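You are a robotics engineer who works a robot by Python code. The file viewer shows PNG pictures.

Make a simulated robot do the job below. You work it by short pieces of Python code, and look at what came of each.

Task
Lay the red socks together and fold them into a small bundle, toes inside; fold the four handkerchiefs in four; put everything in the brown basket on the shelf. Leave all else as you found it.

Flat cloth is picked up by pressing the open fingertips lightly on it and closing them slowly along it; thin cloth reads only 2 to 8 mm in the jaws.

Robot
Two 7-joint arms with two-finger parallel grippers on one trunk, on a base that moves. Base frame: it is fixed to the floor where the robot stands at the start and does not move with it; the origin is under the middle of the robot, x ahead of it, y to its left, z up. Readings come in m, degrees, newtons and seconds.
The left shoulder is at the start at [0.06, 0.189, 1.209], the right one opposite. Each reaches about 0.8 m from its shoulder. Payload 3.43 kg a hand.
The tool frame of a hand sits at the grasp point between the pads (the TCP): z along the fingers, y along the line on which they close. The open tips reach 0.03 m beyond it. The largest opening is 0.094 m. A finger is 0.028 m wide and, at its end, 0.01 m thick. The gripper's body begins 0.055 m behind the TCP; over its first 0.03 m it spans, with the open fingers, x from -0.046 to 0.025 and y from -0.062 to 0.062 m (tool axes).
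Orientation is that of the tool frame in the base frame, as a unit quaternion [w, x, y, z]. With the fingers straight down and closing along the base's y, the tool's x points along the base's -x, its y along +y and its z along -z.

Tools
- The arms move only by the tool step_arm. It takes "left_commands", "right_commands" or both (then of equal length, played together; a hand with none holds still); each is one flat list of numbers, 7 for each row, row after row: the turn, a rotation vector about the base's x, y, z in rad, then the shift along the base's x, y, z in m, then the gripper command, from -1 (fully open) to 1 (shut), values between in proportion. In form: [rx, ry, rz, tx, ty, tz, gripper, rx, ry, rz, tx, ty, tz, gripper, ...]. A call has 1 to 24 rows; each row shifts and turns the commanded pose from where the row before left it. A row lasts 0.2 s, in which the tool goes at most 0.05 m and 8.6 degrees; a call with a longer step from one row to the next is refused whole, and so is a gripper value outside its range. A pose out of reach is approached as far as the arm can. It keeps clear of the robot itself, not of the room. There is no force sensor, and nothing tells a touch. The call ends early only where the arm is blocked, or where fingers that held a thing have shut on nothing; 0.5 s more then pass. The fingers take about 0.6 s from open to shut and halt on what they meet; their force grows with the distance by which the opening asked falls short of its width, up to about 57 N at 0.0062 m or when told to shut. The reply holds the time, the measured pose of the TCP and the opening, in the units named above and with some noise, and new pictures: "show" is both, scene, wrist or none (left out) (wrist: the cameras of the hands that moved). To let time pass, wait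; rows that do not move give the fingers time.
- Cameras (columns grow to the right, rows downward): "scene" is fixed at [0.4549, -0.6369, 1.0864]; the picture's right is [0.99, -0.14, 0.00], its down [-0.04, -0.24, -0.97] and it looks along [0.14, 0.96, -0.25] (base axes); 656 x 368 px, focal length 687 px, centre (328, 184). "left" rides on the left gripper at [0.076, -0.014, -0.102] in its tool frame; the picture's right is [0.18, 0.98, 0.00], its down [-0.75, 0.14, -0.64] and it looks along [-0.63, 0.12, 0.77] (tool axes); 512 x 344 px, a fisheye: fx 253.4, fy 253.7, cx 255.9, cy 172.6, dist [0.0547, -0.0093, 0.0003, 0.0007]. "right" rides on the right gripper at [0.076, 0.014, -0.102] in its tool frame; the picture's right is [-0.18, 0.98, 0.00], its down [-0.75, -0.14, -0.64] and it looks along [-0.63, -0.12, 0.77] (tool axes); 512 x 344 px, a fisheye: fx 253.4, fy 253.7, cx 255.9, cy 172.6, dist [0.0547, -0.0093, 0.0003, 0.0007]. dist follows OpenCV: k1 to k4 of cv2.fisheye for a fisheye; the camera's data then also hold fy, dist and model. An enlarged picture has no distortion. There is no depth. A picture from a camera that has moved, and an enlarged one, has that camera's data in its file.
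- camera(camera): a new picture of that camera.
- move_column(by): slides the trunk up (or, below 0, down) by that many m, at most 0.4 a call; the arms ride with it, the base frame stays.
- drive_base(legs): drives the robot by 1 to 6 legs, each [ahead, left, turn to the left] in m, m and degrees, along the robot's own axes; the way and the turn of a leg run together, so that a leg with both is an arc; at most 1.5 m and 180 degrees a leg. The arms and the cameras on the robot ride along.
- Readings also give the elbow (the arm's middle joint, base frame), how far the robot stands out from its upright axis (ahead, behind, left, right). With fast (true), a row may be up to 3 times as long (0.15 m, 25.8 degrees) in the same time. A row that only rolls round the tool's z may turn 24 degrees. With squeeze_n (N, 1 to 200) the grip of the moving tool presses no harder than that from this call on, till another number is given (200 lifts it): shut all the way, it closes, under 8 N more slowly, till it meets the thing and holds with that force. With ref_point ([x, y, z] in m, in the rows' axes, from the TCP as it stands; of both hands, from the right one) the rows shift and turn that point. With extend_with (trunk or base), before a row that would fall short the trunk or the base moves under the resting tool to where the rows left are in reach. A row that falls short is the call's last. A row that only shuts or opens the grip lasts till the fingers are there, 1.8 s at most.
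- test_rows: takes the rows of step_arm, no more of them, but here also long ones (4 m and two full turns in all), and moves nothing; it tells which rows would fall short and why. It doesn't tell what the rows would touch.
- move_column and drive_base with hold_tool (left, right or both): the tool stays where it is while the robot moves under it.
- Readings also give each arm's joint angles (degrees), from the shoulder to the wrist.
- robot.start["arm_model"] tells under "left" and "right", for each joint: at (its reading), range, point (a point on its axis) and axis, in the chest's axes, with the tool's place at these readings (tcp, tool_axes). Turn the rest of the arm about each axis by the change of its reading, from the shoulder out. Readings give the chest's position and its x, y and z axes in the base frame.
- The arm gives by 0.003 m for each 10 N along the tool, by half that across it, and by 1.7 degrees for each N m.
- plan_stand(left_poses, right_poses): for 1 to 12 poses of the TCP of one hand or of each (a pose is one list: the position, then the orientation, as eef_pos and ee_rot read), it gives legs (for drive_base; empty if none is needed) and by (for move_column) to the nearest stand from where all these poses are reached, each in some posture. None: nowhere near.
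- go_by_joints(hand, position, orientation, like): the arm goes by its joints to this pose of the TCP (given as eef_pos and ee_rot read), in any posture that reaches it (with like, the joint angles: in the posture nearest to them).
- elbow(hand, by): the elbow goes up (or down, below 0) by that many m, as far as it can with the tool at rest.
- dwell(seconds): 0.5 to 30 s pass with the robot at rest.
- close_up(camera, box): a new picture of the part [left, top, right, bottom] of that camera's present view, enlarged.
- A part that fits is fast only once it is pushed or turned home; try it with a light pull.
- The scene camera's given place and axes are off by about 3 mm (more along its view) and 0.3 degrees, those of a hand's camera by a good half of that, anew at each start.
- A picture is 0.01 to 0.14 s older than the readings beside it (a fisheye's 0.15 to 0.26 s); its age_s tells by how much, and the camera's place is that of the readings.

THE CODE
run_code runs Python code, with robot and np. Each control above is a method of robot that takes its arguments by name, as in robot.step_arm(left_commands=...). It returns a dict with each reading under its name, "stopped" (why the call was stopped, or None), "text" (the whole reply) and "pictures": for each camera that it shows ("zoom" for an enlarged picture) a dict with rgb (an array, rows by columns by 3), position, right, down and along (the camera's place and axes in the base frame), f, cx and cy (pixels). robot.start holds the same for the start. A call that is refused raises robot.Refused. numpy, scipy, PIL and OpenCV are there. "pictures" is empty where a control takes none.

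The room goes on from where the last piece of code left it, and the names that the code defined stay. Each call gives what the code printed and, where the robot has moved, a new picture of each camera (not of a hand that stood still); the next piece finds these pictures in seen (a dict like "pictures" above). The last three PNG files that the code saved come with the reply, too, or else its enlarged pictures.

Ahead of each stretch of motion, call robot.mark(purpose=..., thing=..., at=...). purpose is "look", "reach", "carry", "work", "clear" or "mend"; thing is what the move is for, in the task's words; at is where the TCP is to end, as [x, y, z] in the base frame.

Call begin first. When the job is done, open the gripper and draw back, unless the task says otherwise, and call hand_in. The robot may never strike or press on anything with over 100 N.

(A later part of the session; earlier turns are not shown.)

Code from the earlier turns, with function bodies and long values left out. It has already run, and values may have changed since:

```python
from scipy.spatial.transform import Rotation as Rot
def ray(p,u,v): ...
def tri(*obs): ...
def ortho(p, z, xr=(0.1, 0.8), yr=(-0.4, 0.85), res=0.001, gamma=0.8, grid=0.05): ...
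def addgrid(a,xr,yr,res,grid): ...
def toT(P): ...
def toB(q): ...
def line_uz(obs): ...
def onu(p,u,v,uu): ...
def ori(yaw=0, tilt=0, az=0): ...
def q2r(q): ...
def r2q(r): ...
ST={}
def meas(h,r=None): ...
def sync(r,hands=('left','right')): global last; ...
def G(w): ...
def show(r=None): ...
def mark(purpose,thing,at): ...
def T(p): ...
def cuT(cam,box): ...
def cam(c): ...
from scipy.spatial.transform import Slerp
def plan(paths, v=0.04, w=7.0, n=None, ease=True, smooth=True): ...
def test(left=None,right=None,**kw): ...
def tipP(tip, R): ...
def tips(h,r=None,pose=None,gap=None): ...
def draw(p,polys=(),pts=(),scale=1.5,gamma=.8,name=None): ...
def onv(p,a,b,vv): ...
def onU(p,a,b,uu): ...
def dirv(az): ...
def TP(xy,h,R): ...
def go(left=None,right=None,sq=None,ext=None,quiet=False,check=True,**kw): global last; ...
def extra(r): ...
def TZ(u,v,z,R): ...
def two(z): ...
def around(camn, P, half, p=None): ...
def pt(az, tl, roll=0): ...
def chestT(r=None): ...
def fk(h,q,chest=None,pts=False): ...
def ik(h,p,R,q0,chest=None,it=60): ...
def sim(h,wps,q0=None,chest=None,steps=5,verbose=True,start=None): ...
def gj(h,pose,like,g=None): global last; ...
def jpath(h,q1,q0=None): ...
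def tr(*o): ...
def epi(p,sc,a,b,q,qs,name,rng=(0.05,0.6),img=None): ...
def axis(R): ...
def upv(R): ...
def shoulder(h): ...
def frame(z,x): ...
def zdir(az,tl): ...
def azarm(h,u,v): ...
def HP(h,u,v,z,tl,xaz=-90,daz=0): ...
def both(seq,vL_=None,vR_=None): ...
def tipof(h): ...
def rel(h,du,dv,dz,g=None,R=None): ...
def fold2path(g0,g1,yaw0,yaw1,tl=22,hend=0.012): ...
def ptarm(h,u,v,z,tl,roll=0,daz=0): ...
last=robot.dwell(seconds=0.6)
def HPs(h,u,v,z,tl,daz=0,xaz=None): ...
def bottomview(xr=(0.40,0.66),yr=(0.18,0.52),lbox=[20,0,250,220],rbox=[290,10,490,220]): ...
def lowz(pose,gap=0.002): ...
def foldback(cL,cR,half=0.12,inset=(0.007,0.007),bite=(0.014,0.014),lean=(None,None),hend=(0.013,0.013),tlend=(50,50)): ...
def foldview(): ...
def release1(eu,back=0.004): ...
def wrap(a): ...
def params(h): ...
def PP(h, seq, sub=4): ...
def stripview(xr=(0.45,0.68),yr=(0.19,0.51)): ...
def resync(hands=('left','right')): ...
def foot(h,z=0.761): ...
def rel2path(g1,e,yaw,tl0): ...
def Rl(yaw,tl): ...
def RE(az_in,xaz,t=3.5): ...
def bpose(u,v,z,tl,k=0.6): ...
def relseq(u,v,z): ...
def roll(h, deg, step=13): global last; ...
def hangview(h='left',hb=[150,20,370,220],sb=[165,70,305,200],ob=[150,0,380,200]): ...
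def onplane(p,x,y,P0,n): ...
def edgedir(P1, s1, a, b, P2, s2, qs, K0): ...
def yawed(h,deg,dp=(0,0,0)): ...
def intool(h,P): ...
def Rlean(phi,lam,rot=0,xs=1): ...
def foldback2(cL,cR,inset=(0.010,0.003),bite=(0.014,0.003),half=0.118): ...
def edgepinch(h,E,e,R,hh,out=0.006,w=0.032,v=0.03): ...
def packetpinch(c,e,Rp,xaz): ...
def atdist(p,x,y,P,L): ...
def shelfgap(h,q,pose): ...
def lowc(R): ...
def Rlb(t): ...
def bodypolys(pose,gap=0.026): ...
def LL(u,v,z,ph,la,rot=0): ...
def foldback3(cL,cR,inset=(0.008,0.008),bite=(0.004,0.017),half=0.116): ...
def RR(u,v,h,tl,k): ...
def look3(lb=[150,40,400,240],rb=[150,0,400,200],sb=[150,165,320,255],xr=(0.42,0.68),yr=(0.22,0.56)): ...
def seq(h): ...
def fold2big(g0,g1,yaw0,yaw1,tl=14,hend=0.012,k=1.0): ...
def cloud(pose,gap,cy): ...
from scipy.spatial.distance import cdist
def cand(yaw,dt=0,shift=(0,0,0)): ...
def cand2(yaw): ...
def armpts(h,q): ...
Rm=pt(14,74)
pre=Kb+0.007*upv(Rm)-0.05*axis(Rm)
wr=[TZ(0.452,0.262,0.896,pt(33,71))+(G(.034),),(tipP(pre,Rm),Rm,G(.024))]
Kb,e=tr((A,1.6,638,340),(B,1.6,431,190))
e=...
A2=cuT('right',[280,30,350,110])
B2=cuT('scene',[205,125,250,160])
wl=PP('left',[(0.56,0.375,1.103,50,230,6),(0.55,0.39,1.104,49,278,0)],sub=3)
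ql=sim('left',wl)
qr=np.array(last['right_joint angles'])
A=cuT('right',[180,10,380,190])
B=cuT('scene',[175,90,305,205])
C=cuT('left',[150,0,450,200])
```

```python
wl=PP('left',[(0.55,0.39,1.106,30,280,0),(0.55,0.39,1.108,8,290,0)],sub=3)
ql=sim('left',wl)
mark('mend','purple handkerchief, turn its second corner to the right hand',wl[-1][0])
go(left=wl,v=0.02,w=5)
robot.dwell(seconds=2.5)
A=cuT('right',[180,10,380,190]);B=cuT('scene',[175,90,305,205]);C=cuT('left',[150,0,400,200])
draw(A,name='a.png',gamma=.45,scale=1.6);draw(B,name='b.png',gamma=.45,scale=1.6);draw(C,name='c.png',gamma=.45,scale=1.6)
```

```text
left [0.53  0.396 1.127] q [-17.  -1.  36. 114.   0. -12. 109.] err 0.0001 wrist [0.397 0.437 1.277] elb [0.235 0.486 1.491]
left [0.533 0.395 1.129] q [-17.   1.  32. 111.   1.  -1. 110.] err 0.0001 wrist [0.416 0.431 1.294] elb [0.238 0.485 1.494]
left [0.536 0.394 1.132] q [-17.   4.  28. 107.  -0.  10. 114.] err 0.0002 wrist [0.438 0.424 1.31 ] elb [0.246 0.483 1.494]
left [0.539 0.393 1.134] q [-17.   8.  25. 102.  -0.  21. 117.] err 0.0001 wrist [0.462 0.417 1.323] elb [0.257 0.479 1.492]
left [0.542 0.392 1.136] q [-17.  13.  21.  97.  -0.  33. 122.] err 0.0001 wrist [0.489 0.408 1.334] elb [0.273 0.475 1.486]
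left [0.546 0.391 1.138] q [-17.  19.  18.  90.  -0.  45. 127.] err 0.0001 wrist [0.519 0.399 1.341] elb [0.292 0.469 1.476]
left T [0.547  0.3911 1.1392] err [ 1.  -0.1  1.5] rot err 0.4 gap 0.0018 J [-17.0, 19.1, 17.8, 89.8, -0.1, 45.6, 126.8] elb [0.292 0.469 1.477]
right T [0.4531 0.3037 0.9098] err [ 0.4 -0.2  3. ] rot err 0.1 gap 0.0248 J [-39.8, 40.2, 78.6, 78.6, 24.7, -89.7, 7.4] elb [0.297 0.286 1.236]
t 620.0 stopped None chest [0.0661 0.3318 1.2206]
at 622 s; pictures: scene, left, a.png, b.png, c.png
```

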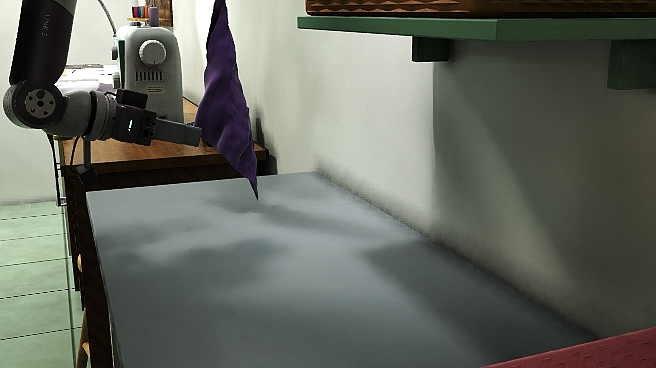

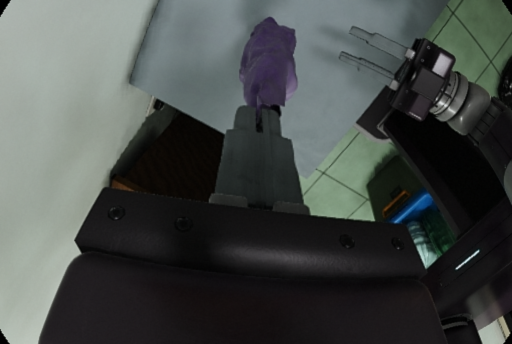

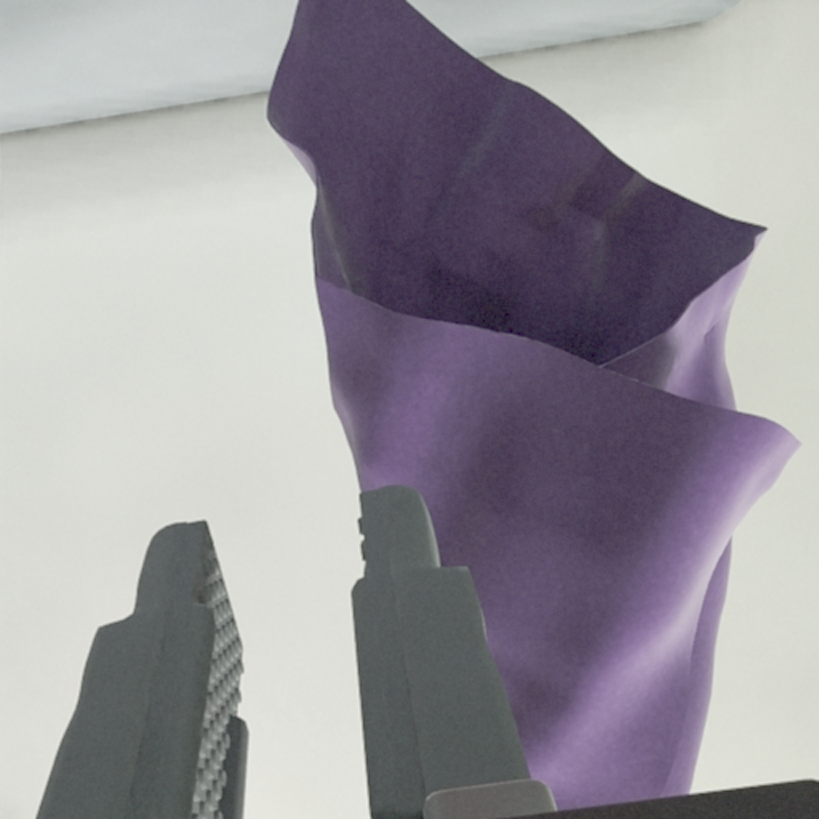

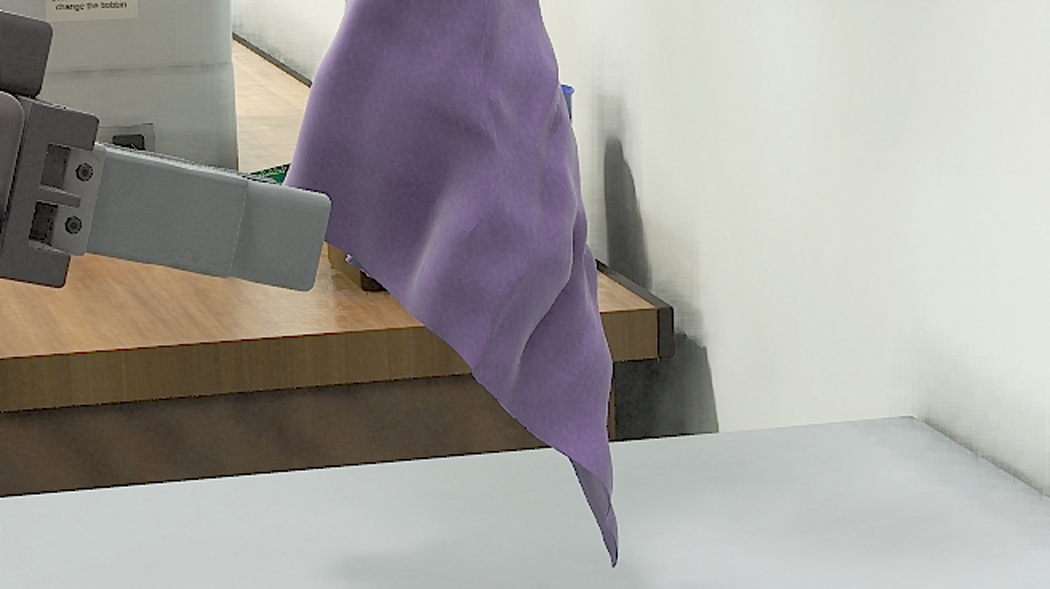

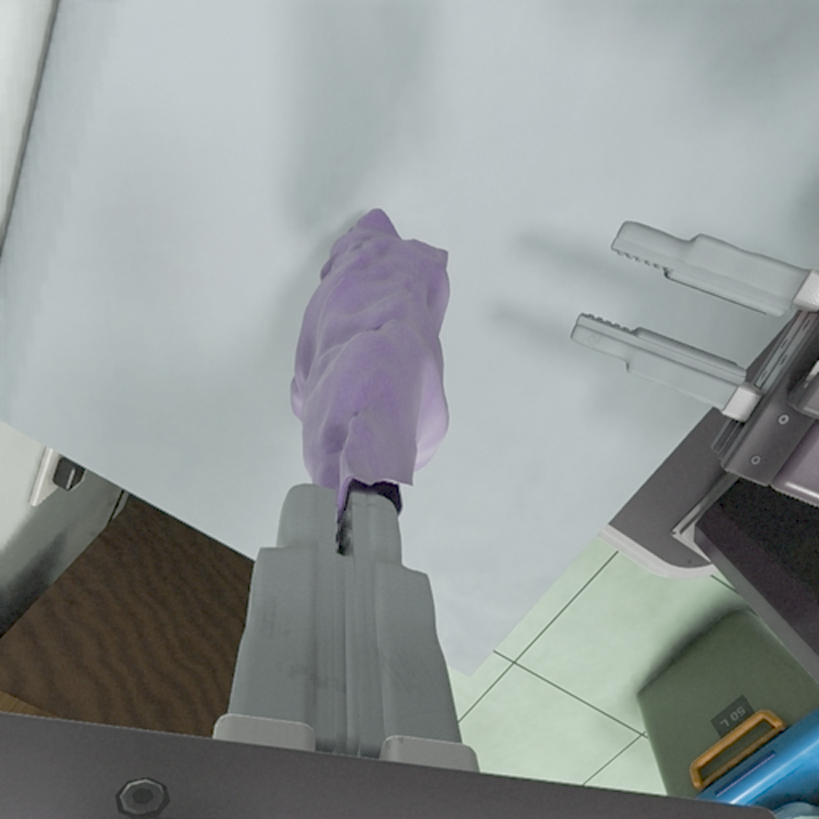

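```python
wl=PP('left',[(0.585,0.415,1.108,6,337,0)],sub=3)
ql=sim('left',wl)
Kb=np.array([0.540,0.385,0.884]);Rm=pt(8,76);lat=np.array([*dirv(98),0]);pre=Kb+0.007*upv(Rm)-0.045*axis(Rm)-0.008*lat
t0=tipof('right');sl=Slerp([0,1],Rot.concatenate([ST['right'][1],Rm]))
wr=[(tipP(t0+(pre-t0)*a,sl(a)),sl(a),G(.025+.015*a)) for a in(.25,.6,1.)]
qr=sim('right',wr+[(tipP(pre+0.065*axis(Rm),Rm),Rm)])
print(cdist(armpts('right',qr),np.vstack([armpts('left',ql),cloud(wl[-1],.002,-.014)])).min())
t=test(left=wl,right=wr,n=[4,3.5,4])
```

```text
left [0.558 0.399 1.138] q [-15.  21.  17.  87.  -0.  47. 141.] err 0.0000 wrist [0.533 0.406 1.341] elb [0.302 0.471 1.471]
left [0.57  0.408 1.138] q [-14.  24.  16.  84.  -0.  49. 155.] err 0.0000 wrist [0.547 0.413 1.341] elb [0.312 0.473 1.466]
left [0.582 0.416 1.138] q [-13.  26.  15.  81.  -0.  51. 170.] err 0.0000 wrist [0.561 0.42  1.342] elb [0.321 0.475 1.459]
right [0.457 0.32  0.907] q [-44.  42.  77.  76.  30. -87.   7.] err 0.0001 wrist [0.264 0.277 0.962] elb [0.289 0.301 1.233]
right [0.463 0.342 0.908] q [-49.  43.  74.  73.  37. -84.   7.] err 0.0001 wrist [0.268 0.306 0.96 ] elb [0.279 0.318 1.233]
right [0.471 0.367 0.909] q [-53.  46.  70.  70.  44. -80.   4.] err 0.0002 wrist [0.274 0.34  0.959] elb [0.27  0.334 1.231]
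right [0.533 0.376 0.893] q [-44.  54.  64.  61.  36. -75.  -1.] err 0.0000 wrist [0.336 0.348 0.943] elb [0.306 0.319 1.212]
0.207476244736873
N 12 every row is in reach
at 622 s; pictures: scene
```

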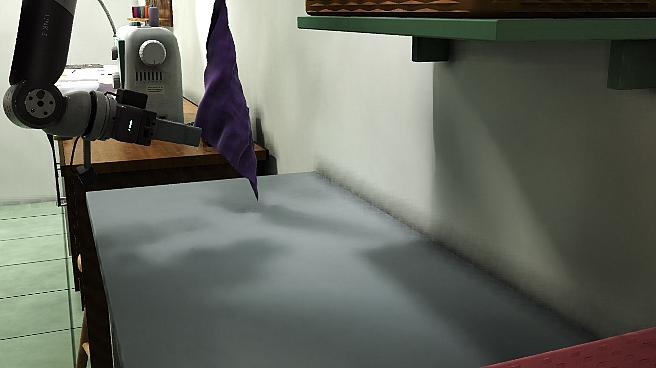

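```python
mark('reach','purple handkerchief, second corner',tipP(pre+0.065*axis(Rm),Rm))
go(left=wl,right=wr,n=[4,3.5,4])
robot.dwell(seconds=2.5)
A=cuT('right',[170,10,370,190]);B=cuT('scene',[175,90,305,205]);C=cuT('left',[150,0,400,200])
draw(A,name='a.png',gamma=.45,scale=1.6);draw(B,name='b.png',gamma=.45,scale=1.6);draw(C,name='c.png',gamma=.45,scale=1.6)
```

```text
left T [0.5835 0.4163 1.1382] err [1.6 0.6 0.4] rot err 0.2 gap 0.0018 J [-12.7, 26.2, 15.0, 81.4, 0.2, 51.4, 169.6] elb [0.321 0.476 1.46 ]
right T [0.4716 0.3672 0.912 ] err [ 0.9 -0.   3.1] rot err 0.2 gap 0.0408 J [-52.9, 44.6, 70.4, 71.1, 44.0, -80.2, 4.4] elb [0.27  0.335 1.236]
t 625.6 stopped None chest [0.0665 0.3322 1.2206]
at 628 s; pictures: scene, right, left, a.png, b.png, c.png
```

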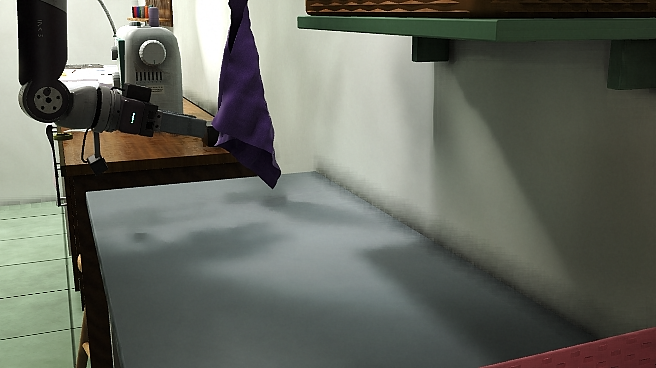

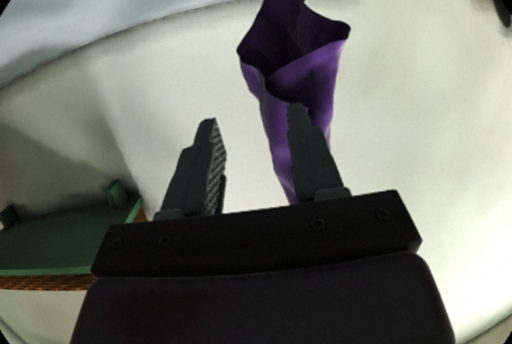

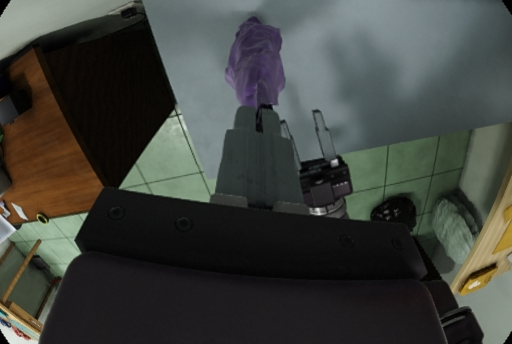

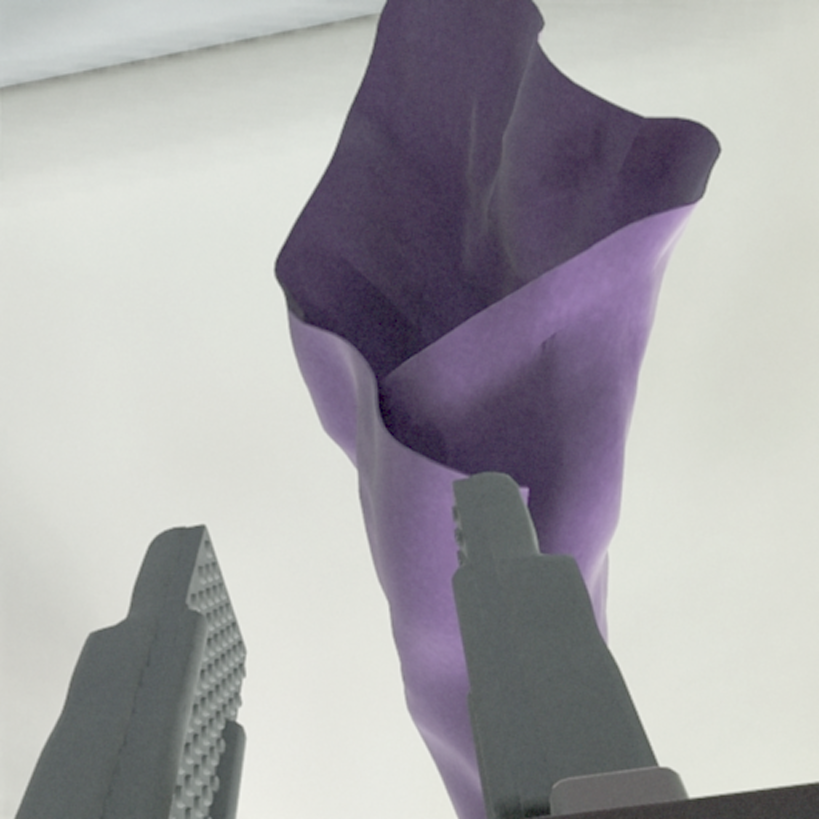

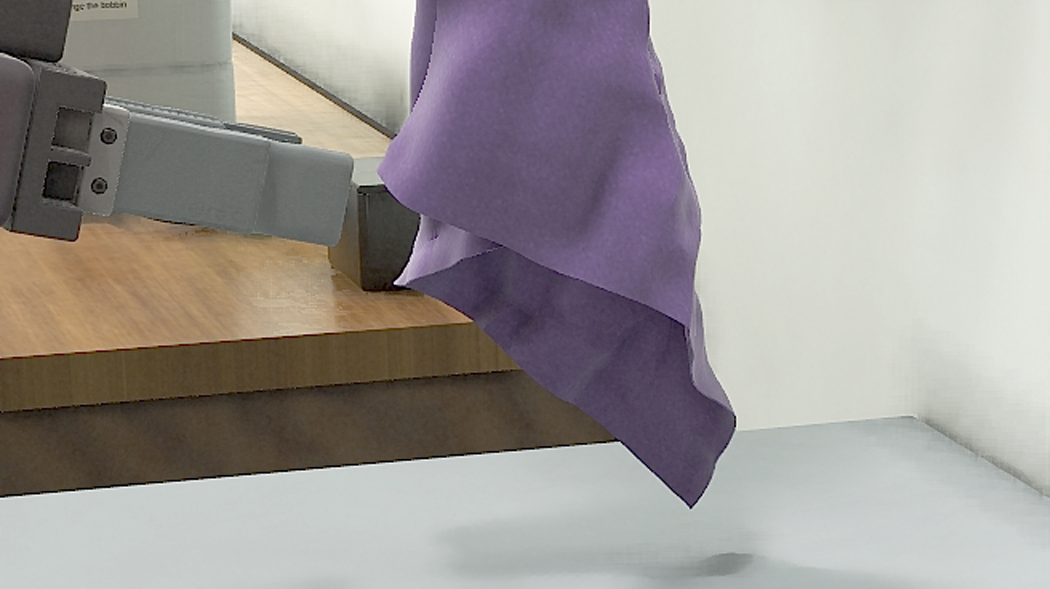

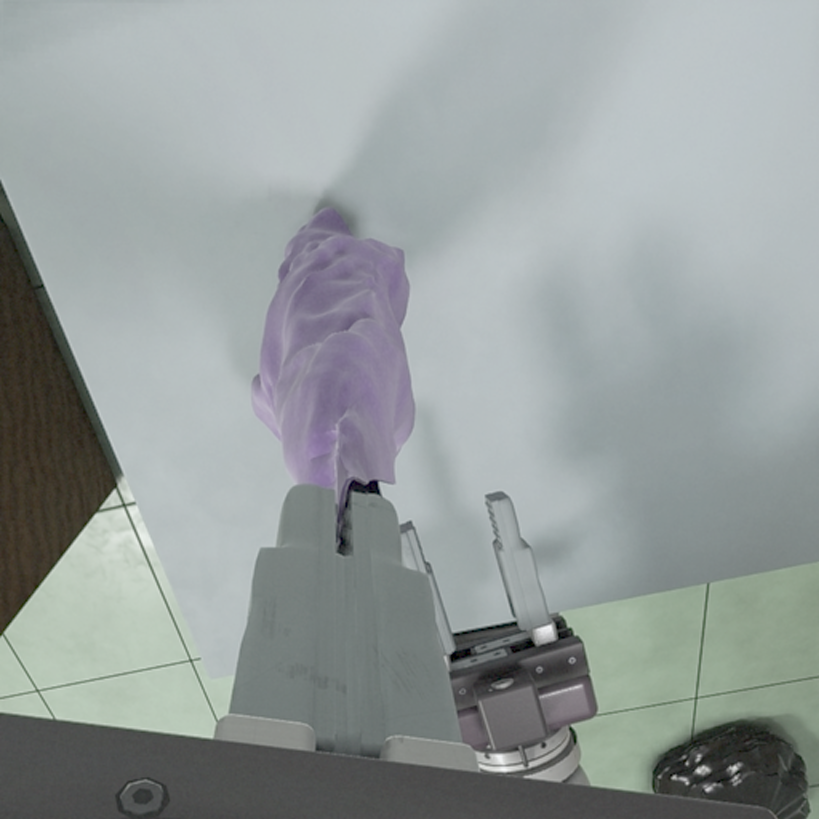

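```python
Kb,e=tr((A,1.6,528,488),(B,1.6,378,170));print(Kb,e,intool('right',Kb))
Bs=[(379,175),(382,181),(386,188),(392,195),(400,202),(410,208),(420,213),(435,220),(450,227),(470,235),(490,242),(520,254),(560,272),(600,288)]
for a in [(468,474),(440,463),(415,452),(395,438),(382,415),(377,385),(365,355)]:
    best=min(((tr((A,1.6,*a),(B,1.6,*b))[1][0],b) for b in Bs),key=lambda x:x[0])
    X,e=tr((A,1.6,*a),(B,1.6,*best[1]));dd=X-Kb;print(a,best[1],X.round(4),e,np.degrees(np.arctan2(dd[1],dd[0])).round(),np.linalg.norm(dd).round(3),intool('right',X))
print('inner layer',tr((A,1.6,695,204),(B,1.6,395,283)),tr((A,1.6,520,290),(B,1.6,470,257)))
```

```text
[0.5324 0.4128 0.9033] [0.0012, 0.0012] [-0.0079  0.0368  0.0366]
(468, 474) (386, 188) [0.5325 0.4008 0.8986] [0.0006, 0.0006] -90.0 0.013 [-0.003   0.0249  0.0363]
(440, 463) (392, 195) [0.5335 0.3957 0.8962] [0.0002, 0.0002] -86.0 0.019 [-0.0007  0.0197  0.0371]
(415, 452) (410, 208) [0.5382 0.3914 0.8931] [0.0005, 0.0005] -75.0 0.024 [0.0013 0.0148 0.0418]
(395, 438) (420, 213) [0.5409 0.3883 0.8908] [0.0004, 0.0004] -71.0 0.029 [0.003  0.0114 0.0446]
(382, 415) (450, 227) [0.5502 0.3873 0.8863] [0.0001, 0.0001] -55.0 0.035 [0.0051 0.0091 0.0545]
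(377, 385) (490, 242) [0.5635 0.3886 0.8807] [0.0006, 0.0006] -38.0 0.045 [0.0073 0.0086 0.0688]
(365, 355) (520, 254) [0.5734 0.3882 0.8753] [0.0003, 0.0003] -31.0 0.055 [0.0101 0.0068 0.0796]
inner layer (array([0.5456, 0.4553, 0.857 ]), [0.0012, 0.0012]) (array([0.5652, 0.4244, 0.8683]), [0.0006, 0.0006])
at 628 s; pictures: none, as the robot has not moved
```

```python
t0=tipof('right');o=Rm.apply([-0.0079-0.005,0.0368-0.0135,0]);az_=axis(Rm)
wr=[(tipP(t0+o+0.018*az_,Rm),Rm),(tipP(t0+o+(0.0366+0.023)*az_,Rm),Rm)]
print(wr[-1][0]+.03*az_)
go(right=wr,v=[0.018,0.014])
A=cuT('right',[190,30,350,190]);B=cuT('scene',[190,90,290,170])
draw(A,name='a.png',gamma=.45,scale=1.6,pts=[Kb]);draw(B,name='b.png',gamma=.45,scale=1.6)
```

```text
[0.5567 0.4028 0.8998]
left T [0.5831 0.4164 1.1383] err [1.2 0.7 0.5] rot err 0.3 gap 0.0018 J [-12.7, 25.5, 15.1, 80.8, 0.2, 52.7, 169.6] elb [0.318 0.476 1.455]
right T [0.5281 0.3987 0.9101] err [ 0.3 -0.1  3.1] rot err 0.2 gap 0.0377 J [-48.1, 48.5, 62.8, 64.8, 40.8, -72.9, -2.7] elb [0.294 0.331 1.229]
t 629.9 stopped None chest [0.0663 0.3323 1.213 ]
at 630 s; pictures: scene, right, a.png, b.png
```

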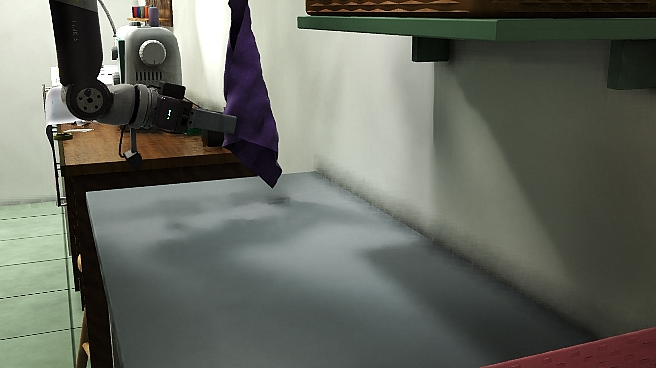

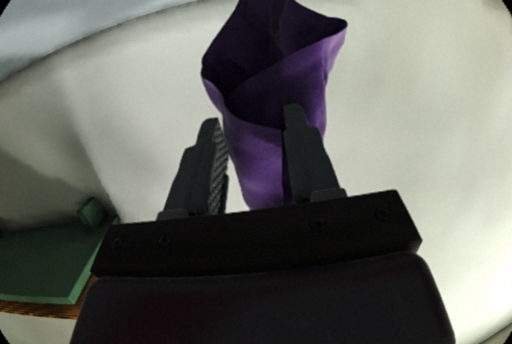

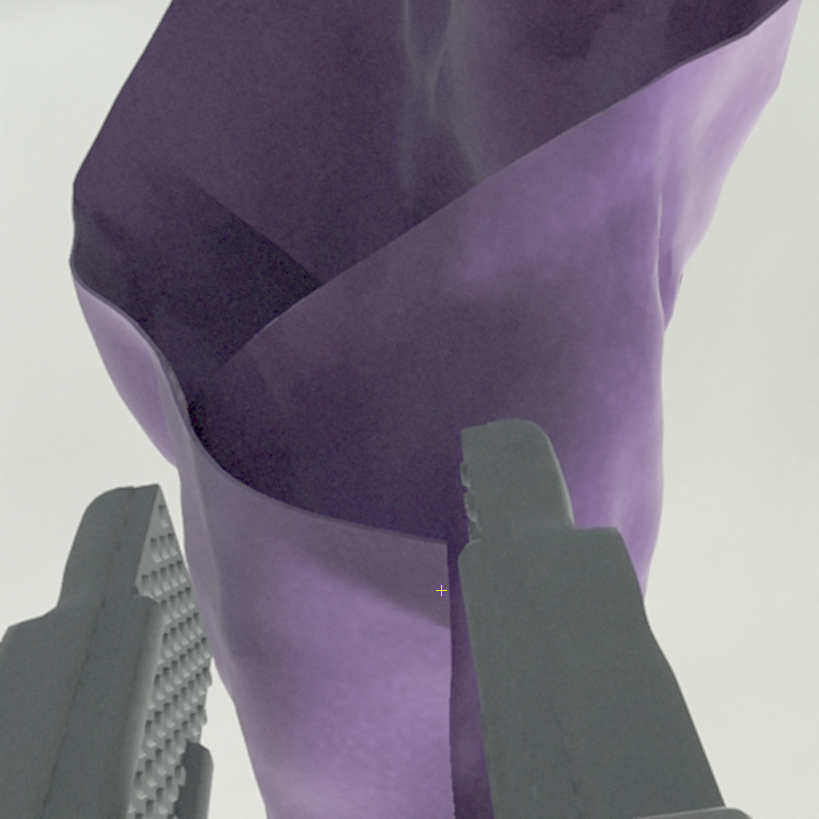

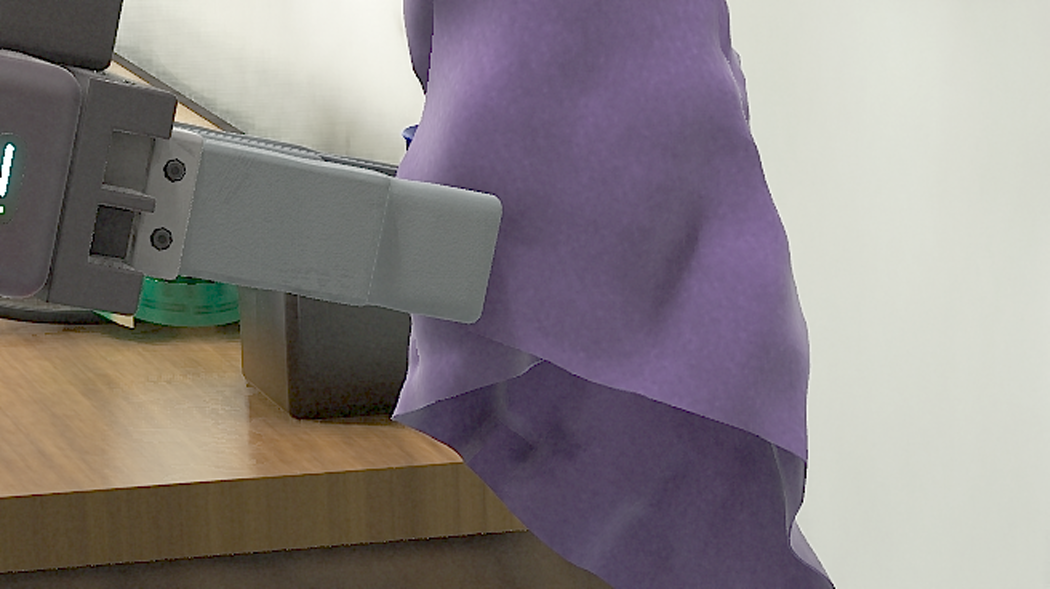

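```python
t0=tipof('right');fw=np.array([*dirv(8),0])
wr=[(tipP(t0-0.022*lat+0.002*fw,Rm),Rm),(tipP(t0-0.05*lat+0.010*fw,Rm),Rm)]
mark('work','purple handkerchief, turn the corner into the jaws',wr[-1][0])
go(right=wr,v=0.011)
A=cuT('right',[170,20,350,190]);B=cuT('scene',[190,90,300,180])
draw(A,name='a.png',gamma=.45,scale=1.6);draw(B,name='b.png',gamma=.45,scale=1.6)
```

```text
left T [0.5833 0.4161 1.1382] err [1.4 0.4 0.4] rot err 0.3 gap 0.0018 J [-12.7, 25.5, 15.1, 80.8, 0.2, 52.7, 169.6] elb [0.318 0.476 1.455]
right T [0.5447 0.3497 0.9104] err [ 0.  -0.9  3.4] rot err 0.2 gap 0.0408 J [-39.1, 46.1, 65.8, 67.5, 31.2, -75.4, -0.4] elb [0.317 0.299 1.232]
t 631.6 stopped None chest [0.0665 0.3321 1.213 ]
at 632 s; pictures: scene, right, a.png, b.png
```

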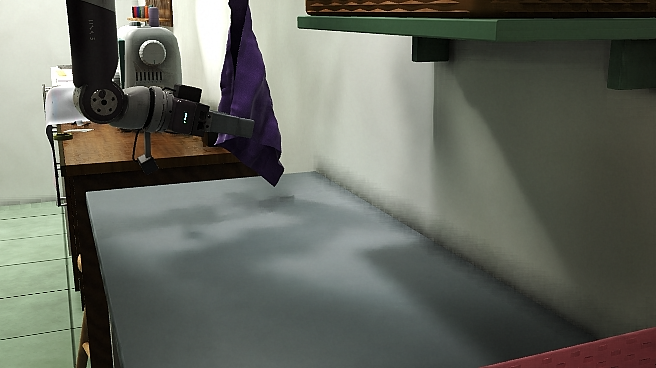

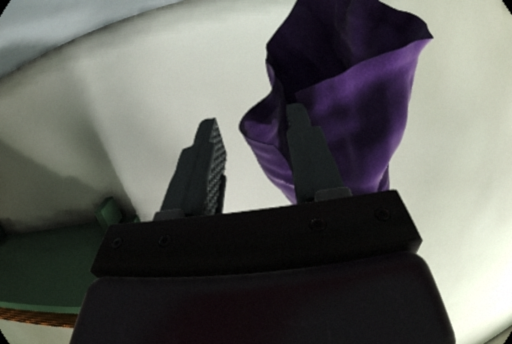

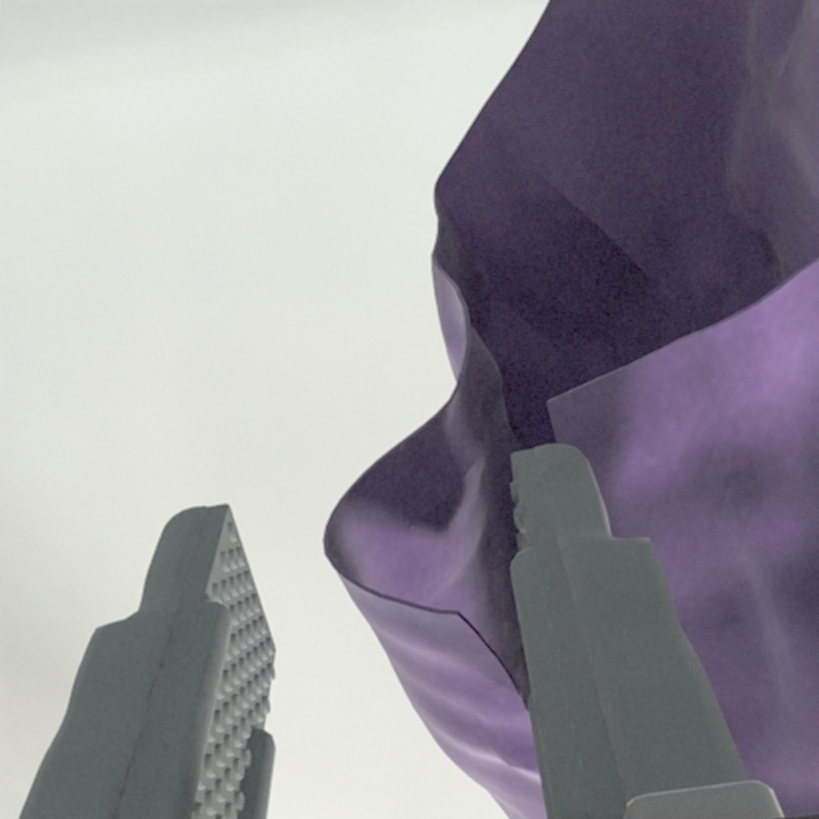

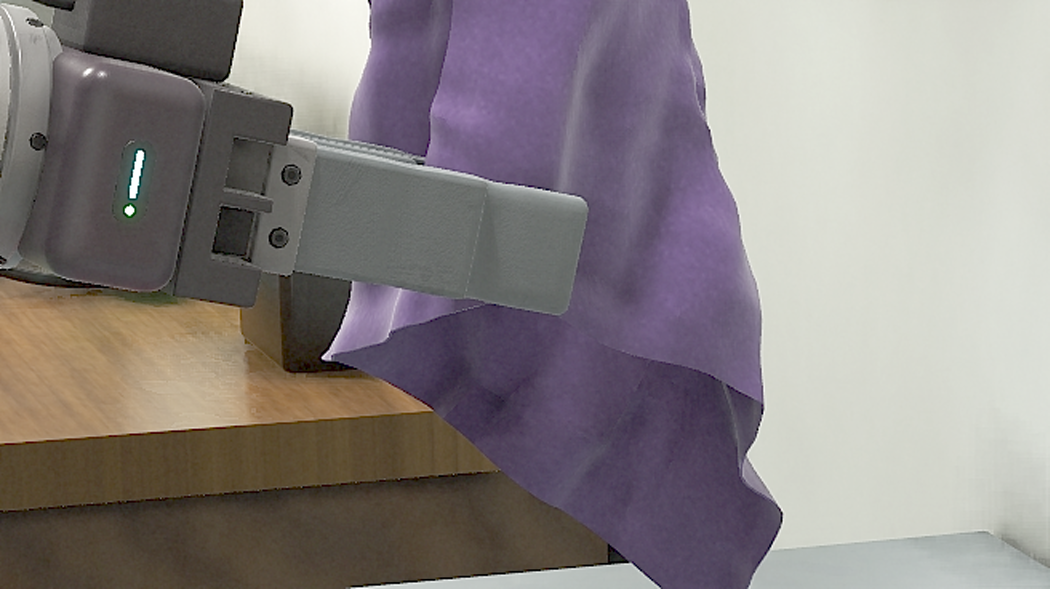

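```python
pR,RR_=meas('right',last)
def ontool(P,a,b,x):
    o,dd=ray(P,a/1.6,b/1.6);ol=RR_.inv().apply(o-pR)-[0,0,.03];dl=RR_.inv().apply(dd);return (ol+dl*(x-ol[0])/dl[0]).round(4)
for nm,a in [('corner',(458,612)),('e1',(400,600)),('e2',(350,580)),('bend',(325,545)),('e3',(350,490)),('e4',(400,445)),('e5',(450,402)),('side',(528,700))]:
    print(nm,[ontool(A,*a,x).tolist() for x in((0.0,0.006,0.012) if nm!='side' else(-0.014,-0.008))])
C=cuT('left',[200,40,340,160]);draw(C,name='c.png',gamma=.45,scale=1.6)
A2=cuT('right',[225,95,305,175]);draw(A2,name='a.png',gamma=.42,scale=1.6)
B2=cuT('scene',[210,105,270,150]);draw(B2,name='b.png',gamma=.42,scale=1.6)
```

```text
corner [[0.0, 0.0098, -0.0176], [0.006, 0.0102, -0.0266], [0.012, 0.0106, -0.0356]]
e1 [[0.0, 0.0017, -0.0123], [0.006, 0.0027, -0.0217], [0.012, 0.0037, -0.0311]]
e2 [[0.0, -0.0058, -0.0047], [0.006, -0.0042, -0.0147], [0.012, -0.0026, -0.0247]]
bend [[0.0, -0.0103, 0.0071], [0.006, -0.0083, -0.0038], [0.012, -0.0064, -0.0147]]
e3 [[0.0, -0.0067, 0.0248], [0.006, -0.0051, 0.0125], [0.012, -0.0034, 0.0002]]
e4 [[0.0, 0.0022, 0.0394], [0.006, 0.0032, 0.026], [0.012, 0.0041, 0.0125]]
e5 [[0.0, 0.0122, 0.0548], [0.006, 0.0124, 0.0402], [0.012, 0.0125, 0.0255]]
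side [[-0.014, 0.0177, -0.0217], [-0.008, 0.0175, -0.029]]
at 634 s; pictures: c.png, a.png, b.png
```

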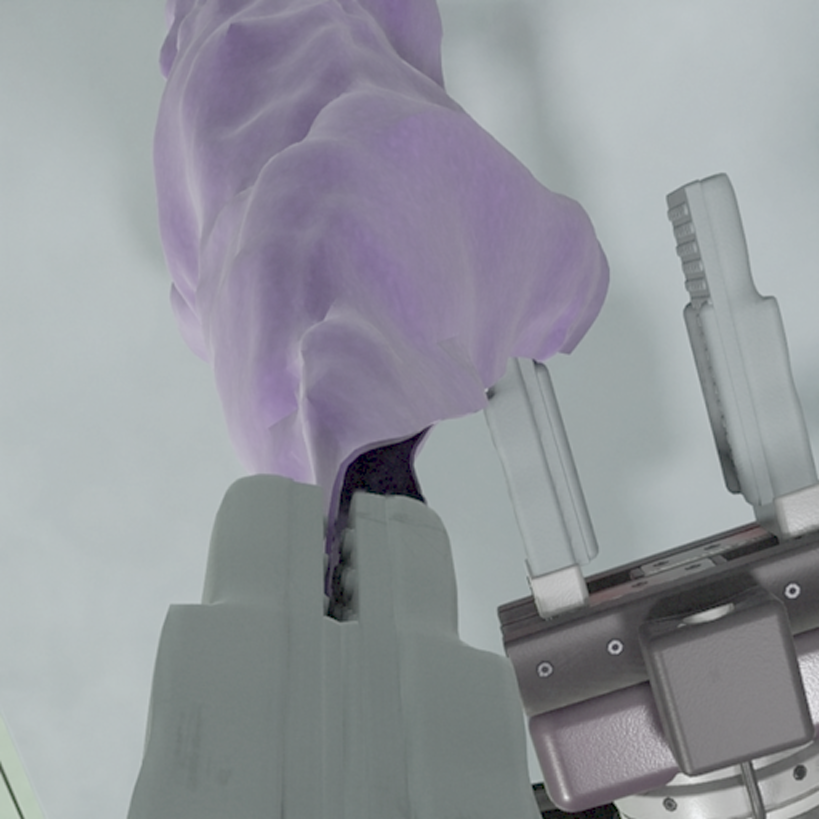

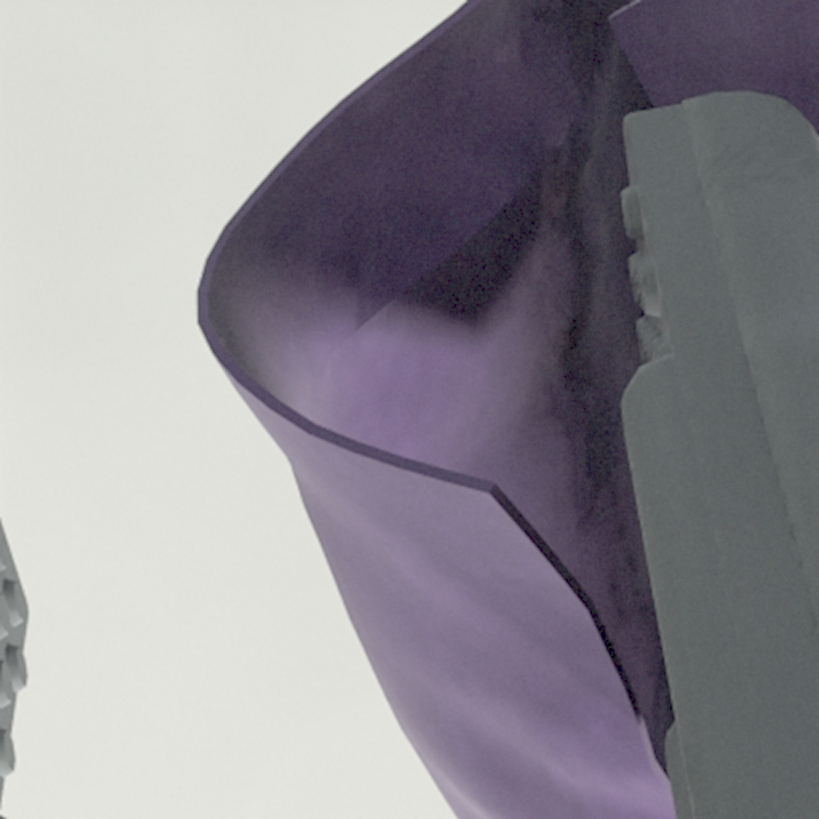

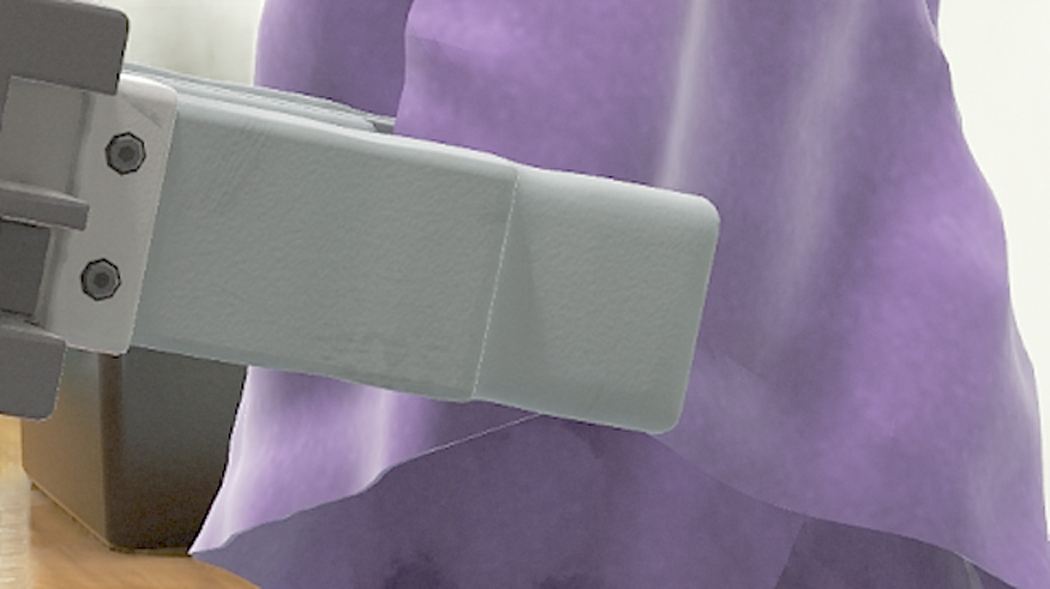

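```python
t0=tipof('right')
p1=t0+0.005*lat-0.003*axis(Rm);p2=t0+0.010*lat-0.006*axis(Rm)
mark('work','purple handkerchief, grip second corner',tipP(p2,Rm))
go(right=[(tipP(p1,Rm),Rm,G(.02)),(tipP(p2,Rm),Rm,1),(None,None,1)],n=[3,3,2],ease=False,smooth=False)
C=cuT('left',[200,40,340,160]);draw(C,name='c.png',gamma=.45,scale=1.6)
A2=cuT('right',[190,50,330,190]);draw(A2,name='a.png',gamma=.42,scale=1.6)
B2=cuT('scene',[210,100,280,155]);draw(B2,name='b.png',gamma=.42,scale=1.6)
print(params('right'),params('left'))
```

```text
left T [0.5834 0.4161 1.1382] err [1.4 0.4 0.4] rot err 0.3 gap 0.0018 J [-12.7, 25.5, 15.1, 80.8, 0.2, 52.7, 169.6] elb [0.318 0.476 1.455]
right T [0.5378 0.3593 0.9104] err [ 0.3 -0.5  1.9] rot err 0.2 gap 0.0018 J [-41.5, 46.4, 65.8, 67.3, 33.4, -75.8, -0.2] elb [0.31  0.307 1.231]
t 635.2 stopped None chest [0.0665 0.3321 1.213 ]
[np.float64(0.5663709848198517), np.float64(0.36376345917729624), np.float64(0.9012283566507352), np.float64(76.0), np.float64(-172.0), np.float64(-18.53922870870548), 1.0] [np.float64(0.585), np.float64(0.4149999999999999), np.float64(1.108), np.float64(6.000000000000026), np.float64(-23.000000000000036), np.float64(0.036474178443938854), 1.0]
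at 636 s; pictures: scene, right, c.png, a.png, b.png
```

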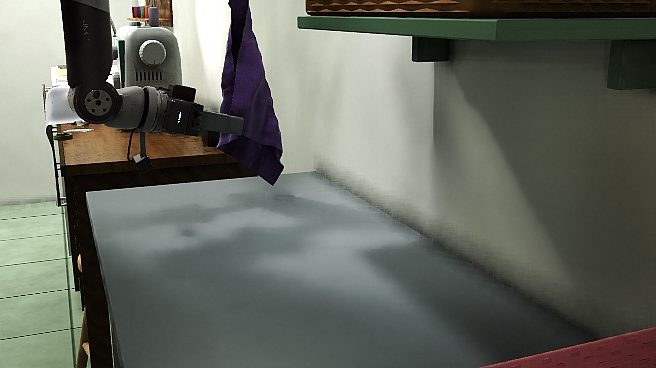

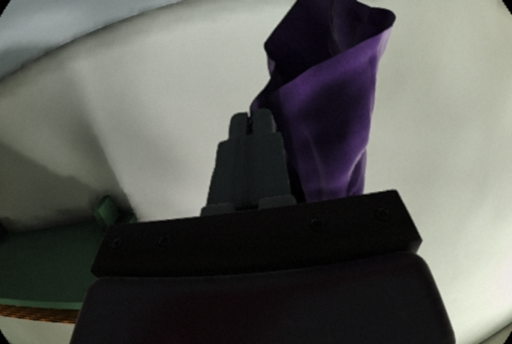

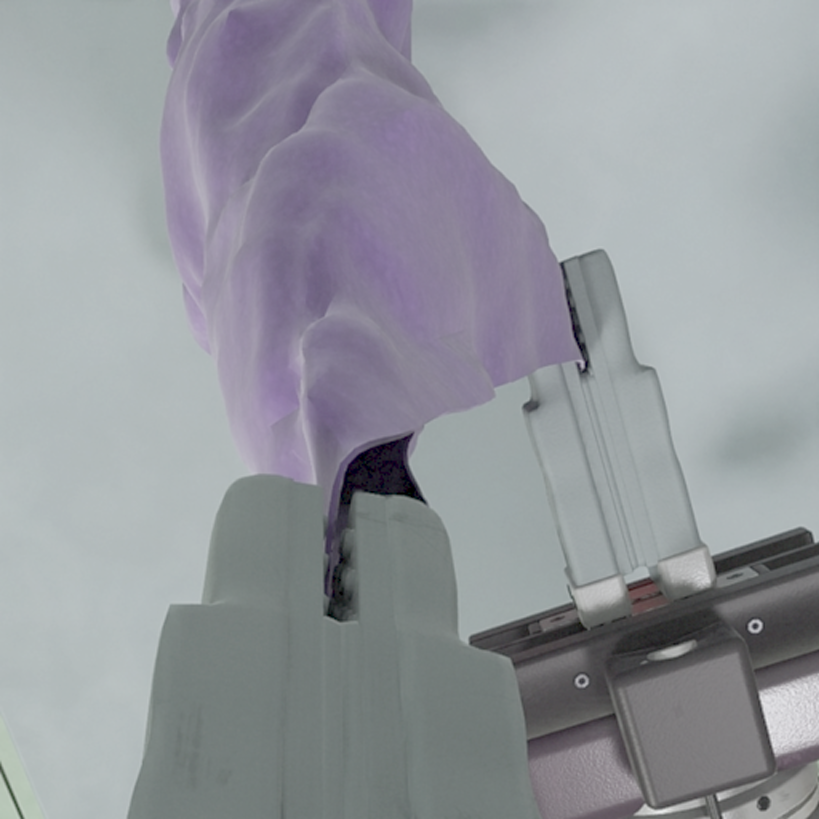

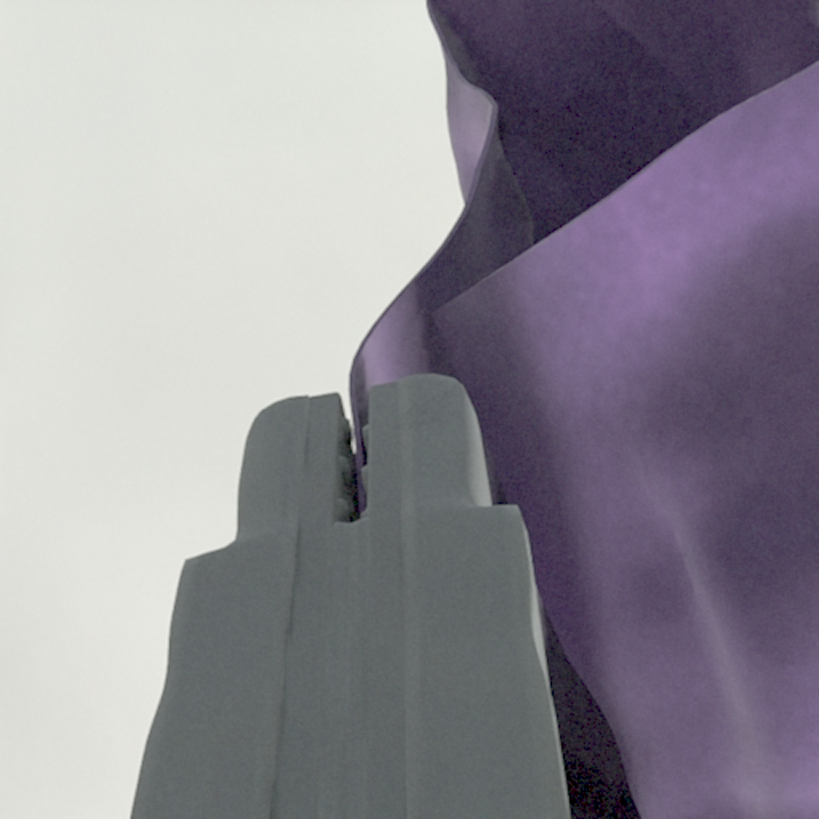

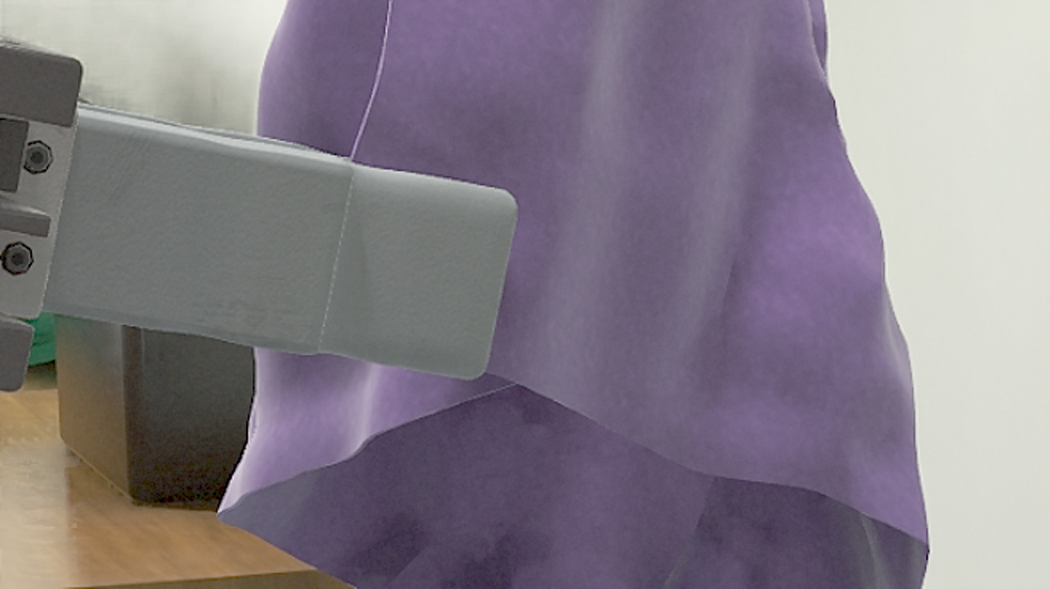

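```python
Lseq=[(0.555,0.425,1.10,12,305,0),(0.505,0.437,1.078,22,278,0),(0.46,0.445,1.048,36,270,0)]
wl=PP('left',Lseq,sub=3)+[LL(0.447,0.449,1.032,34,14),LL(0.44,0.452,1.02,32,22)]
Rseq=[(0.528,0.325,0.918,66,210,-10),(0.482,0.275,0.955,52,240,-2),(0.452,0.248,0.995,38,262,0)]
wr=PP('right',Rseq,sub=3)+[HP('right',0.444,0.241,1.009,33,268),HP('right',0.44,0.238,1.02,30,270)]
for a,b in zip(wl,wr):
    ta=a[0]+.03*axis(a[1]);tb=b[0]+.03*axis(b[1]);print(ta.round(3),tb.round(3),np.linalg.norm(ta-tb).round(3),cdist(cloud(a,.002,-.014),cloud(b,.002,.014)).min().round(3))
q=sim('left',wl)
lay=[LL(0.462,0.452,0.997,32,22),LL(0.512,0.452,0.962,30,22),LL(0.578,0.452,0.91,28,22),LL(0.638,0.452,0.862,26,22),LL(0.58,0.452,0.835,34,22),LL(0.52,0.452,0.775,45,20)]
sim('left',lay,q0=q);print(lowz(lay[-1]))
t=test(left=wl,right=wr,v=0.025,w=6)
```

```text
[0.577 0.418 1.107] [0.554 0.352 0.905] 0.214 0.164
[0.567 0.421 1.104] [0.542 0.339 0.911] 0.211 0.162
[0.555 0.425 1.1  ] [0.528 0.325 0.918] 0.209 0.156
[0.54  0.429 1.094] [0.513 0.308 0.928] 0.207 0.15
[0.522 0.433 1.087] [0.496 0.29  0.941] 0.206 0.149
[0.505 0.437 1.078] [0.482 0.275 0.955] 0.205 0.139
[0.489 0.44  1.069] [0.47  0.264 0.968] 0.204 0.116
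[0.474 0.443 1.059] [0.46  0.255 0.981] 0.204 0.105
[0.46  0.445 1.048] [0.452 0.248 0.995] 0.204 0.101
[0.447 0.449 1.032] [0.444 0.241 1.009] 0.209 0.118
[0.44  0.452 1.02 ] [0.44  0.238 1.02 ] 0.214 0.141
left [0.573 0.419 1.136] q [-13.  23.  17.  84.  -0.  49. 158.] err 0.0001 wrist [0.547 0.425 1.34 ] elb [0.309 0.479 1.461]
left [0.562 0.423 1.133] q [-12.  19.  19.  89.  -0.  44. 147.] err 0.0001 wrist [0.529 0.43  1.335] elb [0.296 0.482 1.468]
left [0.549 0.426 1.129] q [-12.  15.  21.  94.  -0.  38. 137.] err 0.0001 wrist [0.507 0.435 1.33 ] elb [0.282 0.486 1.476]
left [0.532 0.431 1.123] q [-12.  10.  23. 100.  -0.  32. 126.] err 0.0001 wrist [0.481 0.442 1.322] elb [0.266 0.489 1.483]
left [0.513 0.435 1.115] q [-12.   5.  27. 106.  -0.  24. 116.] err 0.0001 wrist [0.45  0.449 1.31 ] elb [0.249 0.493 1.488]
left [0.494 0.439 1.106] q [-12.   0.  30. 113.  -0.  15. 109.] err 0.0001 wrist [0.419 0.456 1.296] elb [0.234 0.497 1.492]
left [0.477 0.443 1.096] q [-12.  -4.  33. 119.  -1.   5. 106.] err 0.0001 wrist [0.388 0.462 1.28 ] elb [0.221 0.499 1.492]
left [0.459 0.446 1.085] q [-12.  -8.  39. 124.   0.  -5. 101.] err 0.0002 wrist [0.357 0.469 1.261] elb [0.212 0.501 1.489]
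left [0.443 0.449 1.072] q [-13. -11.  44. 128.   0. -17. 100.] err 0.0001 wrist [0.325 0.475 1.238] elb [0.209 0.502 1.483]
left [0.431 0.456 1.056] q [ -4.  -7.  43. 131. -28. -25. 119.] err 0.0000 wrist [0.32  0.506 1.221] elb [0.229 0.513 1.478]
left [0.425 0.463 1.044] q [  6.   2.  39. 133. -49. -34. 129.] err 0.0000 wrist [0.325 0.54  1.205] elb [0.259 0.534 1.47 ]
left [0.447 0.463 1.021] q [  5.   8.  42. 126. -47. -35. 127.] err 0.0001 wrist [0.347 0.54  1.182] elb [0.288 0.535 1.448]
left [0.498 0.463 0.986] q [  4.  21.  38. 114. -51. -32. 133.] err 0.0000 wrist [0.403 0.54  1.151] elb [0.334 0.535 1.414]
left [0.565 0.463 0.935] q [  3.  39.  31.  98. -60. -27. 143.] err 0.0000 wrist [0.476 0.54  1.102] elb [0.385 0.535 1.36 ]
left [0.626 0.463 0.887] q [  3.  58.  18.  85. -76. -24. 162.] err 0.0000 wrist [0.542 0.54  1.058] elb [0.422 0.534 1.302]
left [0.564 0.463 0.858] q [  4.  49.  41.  86. -43. -36. 124.] err 0.0000 wrist [0.458 0.54  1.016] elb [0.403 0.537 1.283]
left [0.5   0.462 0.795] q [  3.  58.  55.  80. -26. -60. 101.] err 0.0000 wrist [0.364 0.532 0.931] elb [0.391 0.534 1.202]
(0.0175, 0.0048, 0.092)
N 19 every row is in reach
at 636 s; pictures: scene
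```

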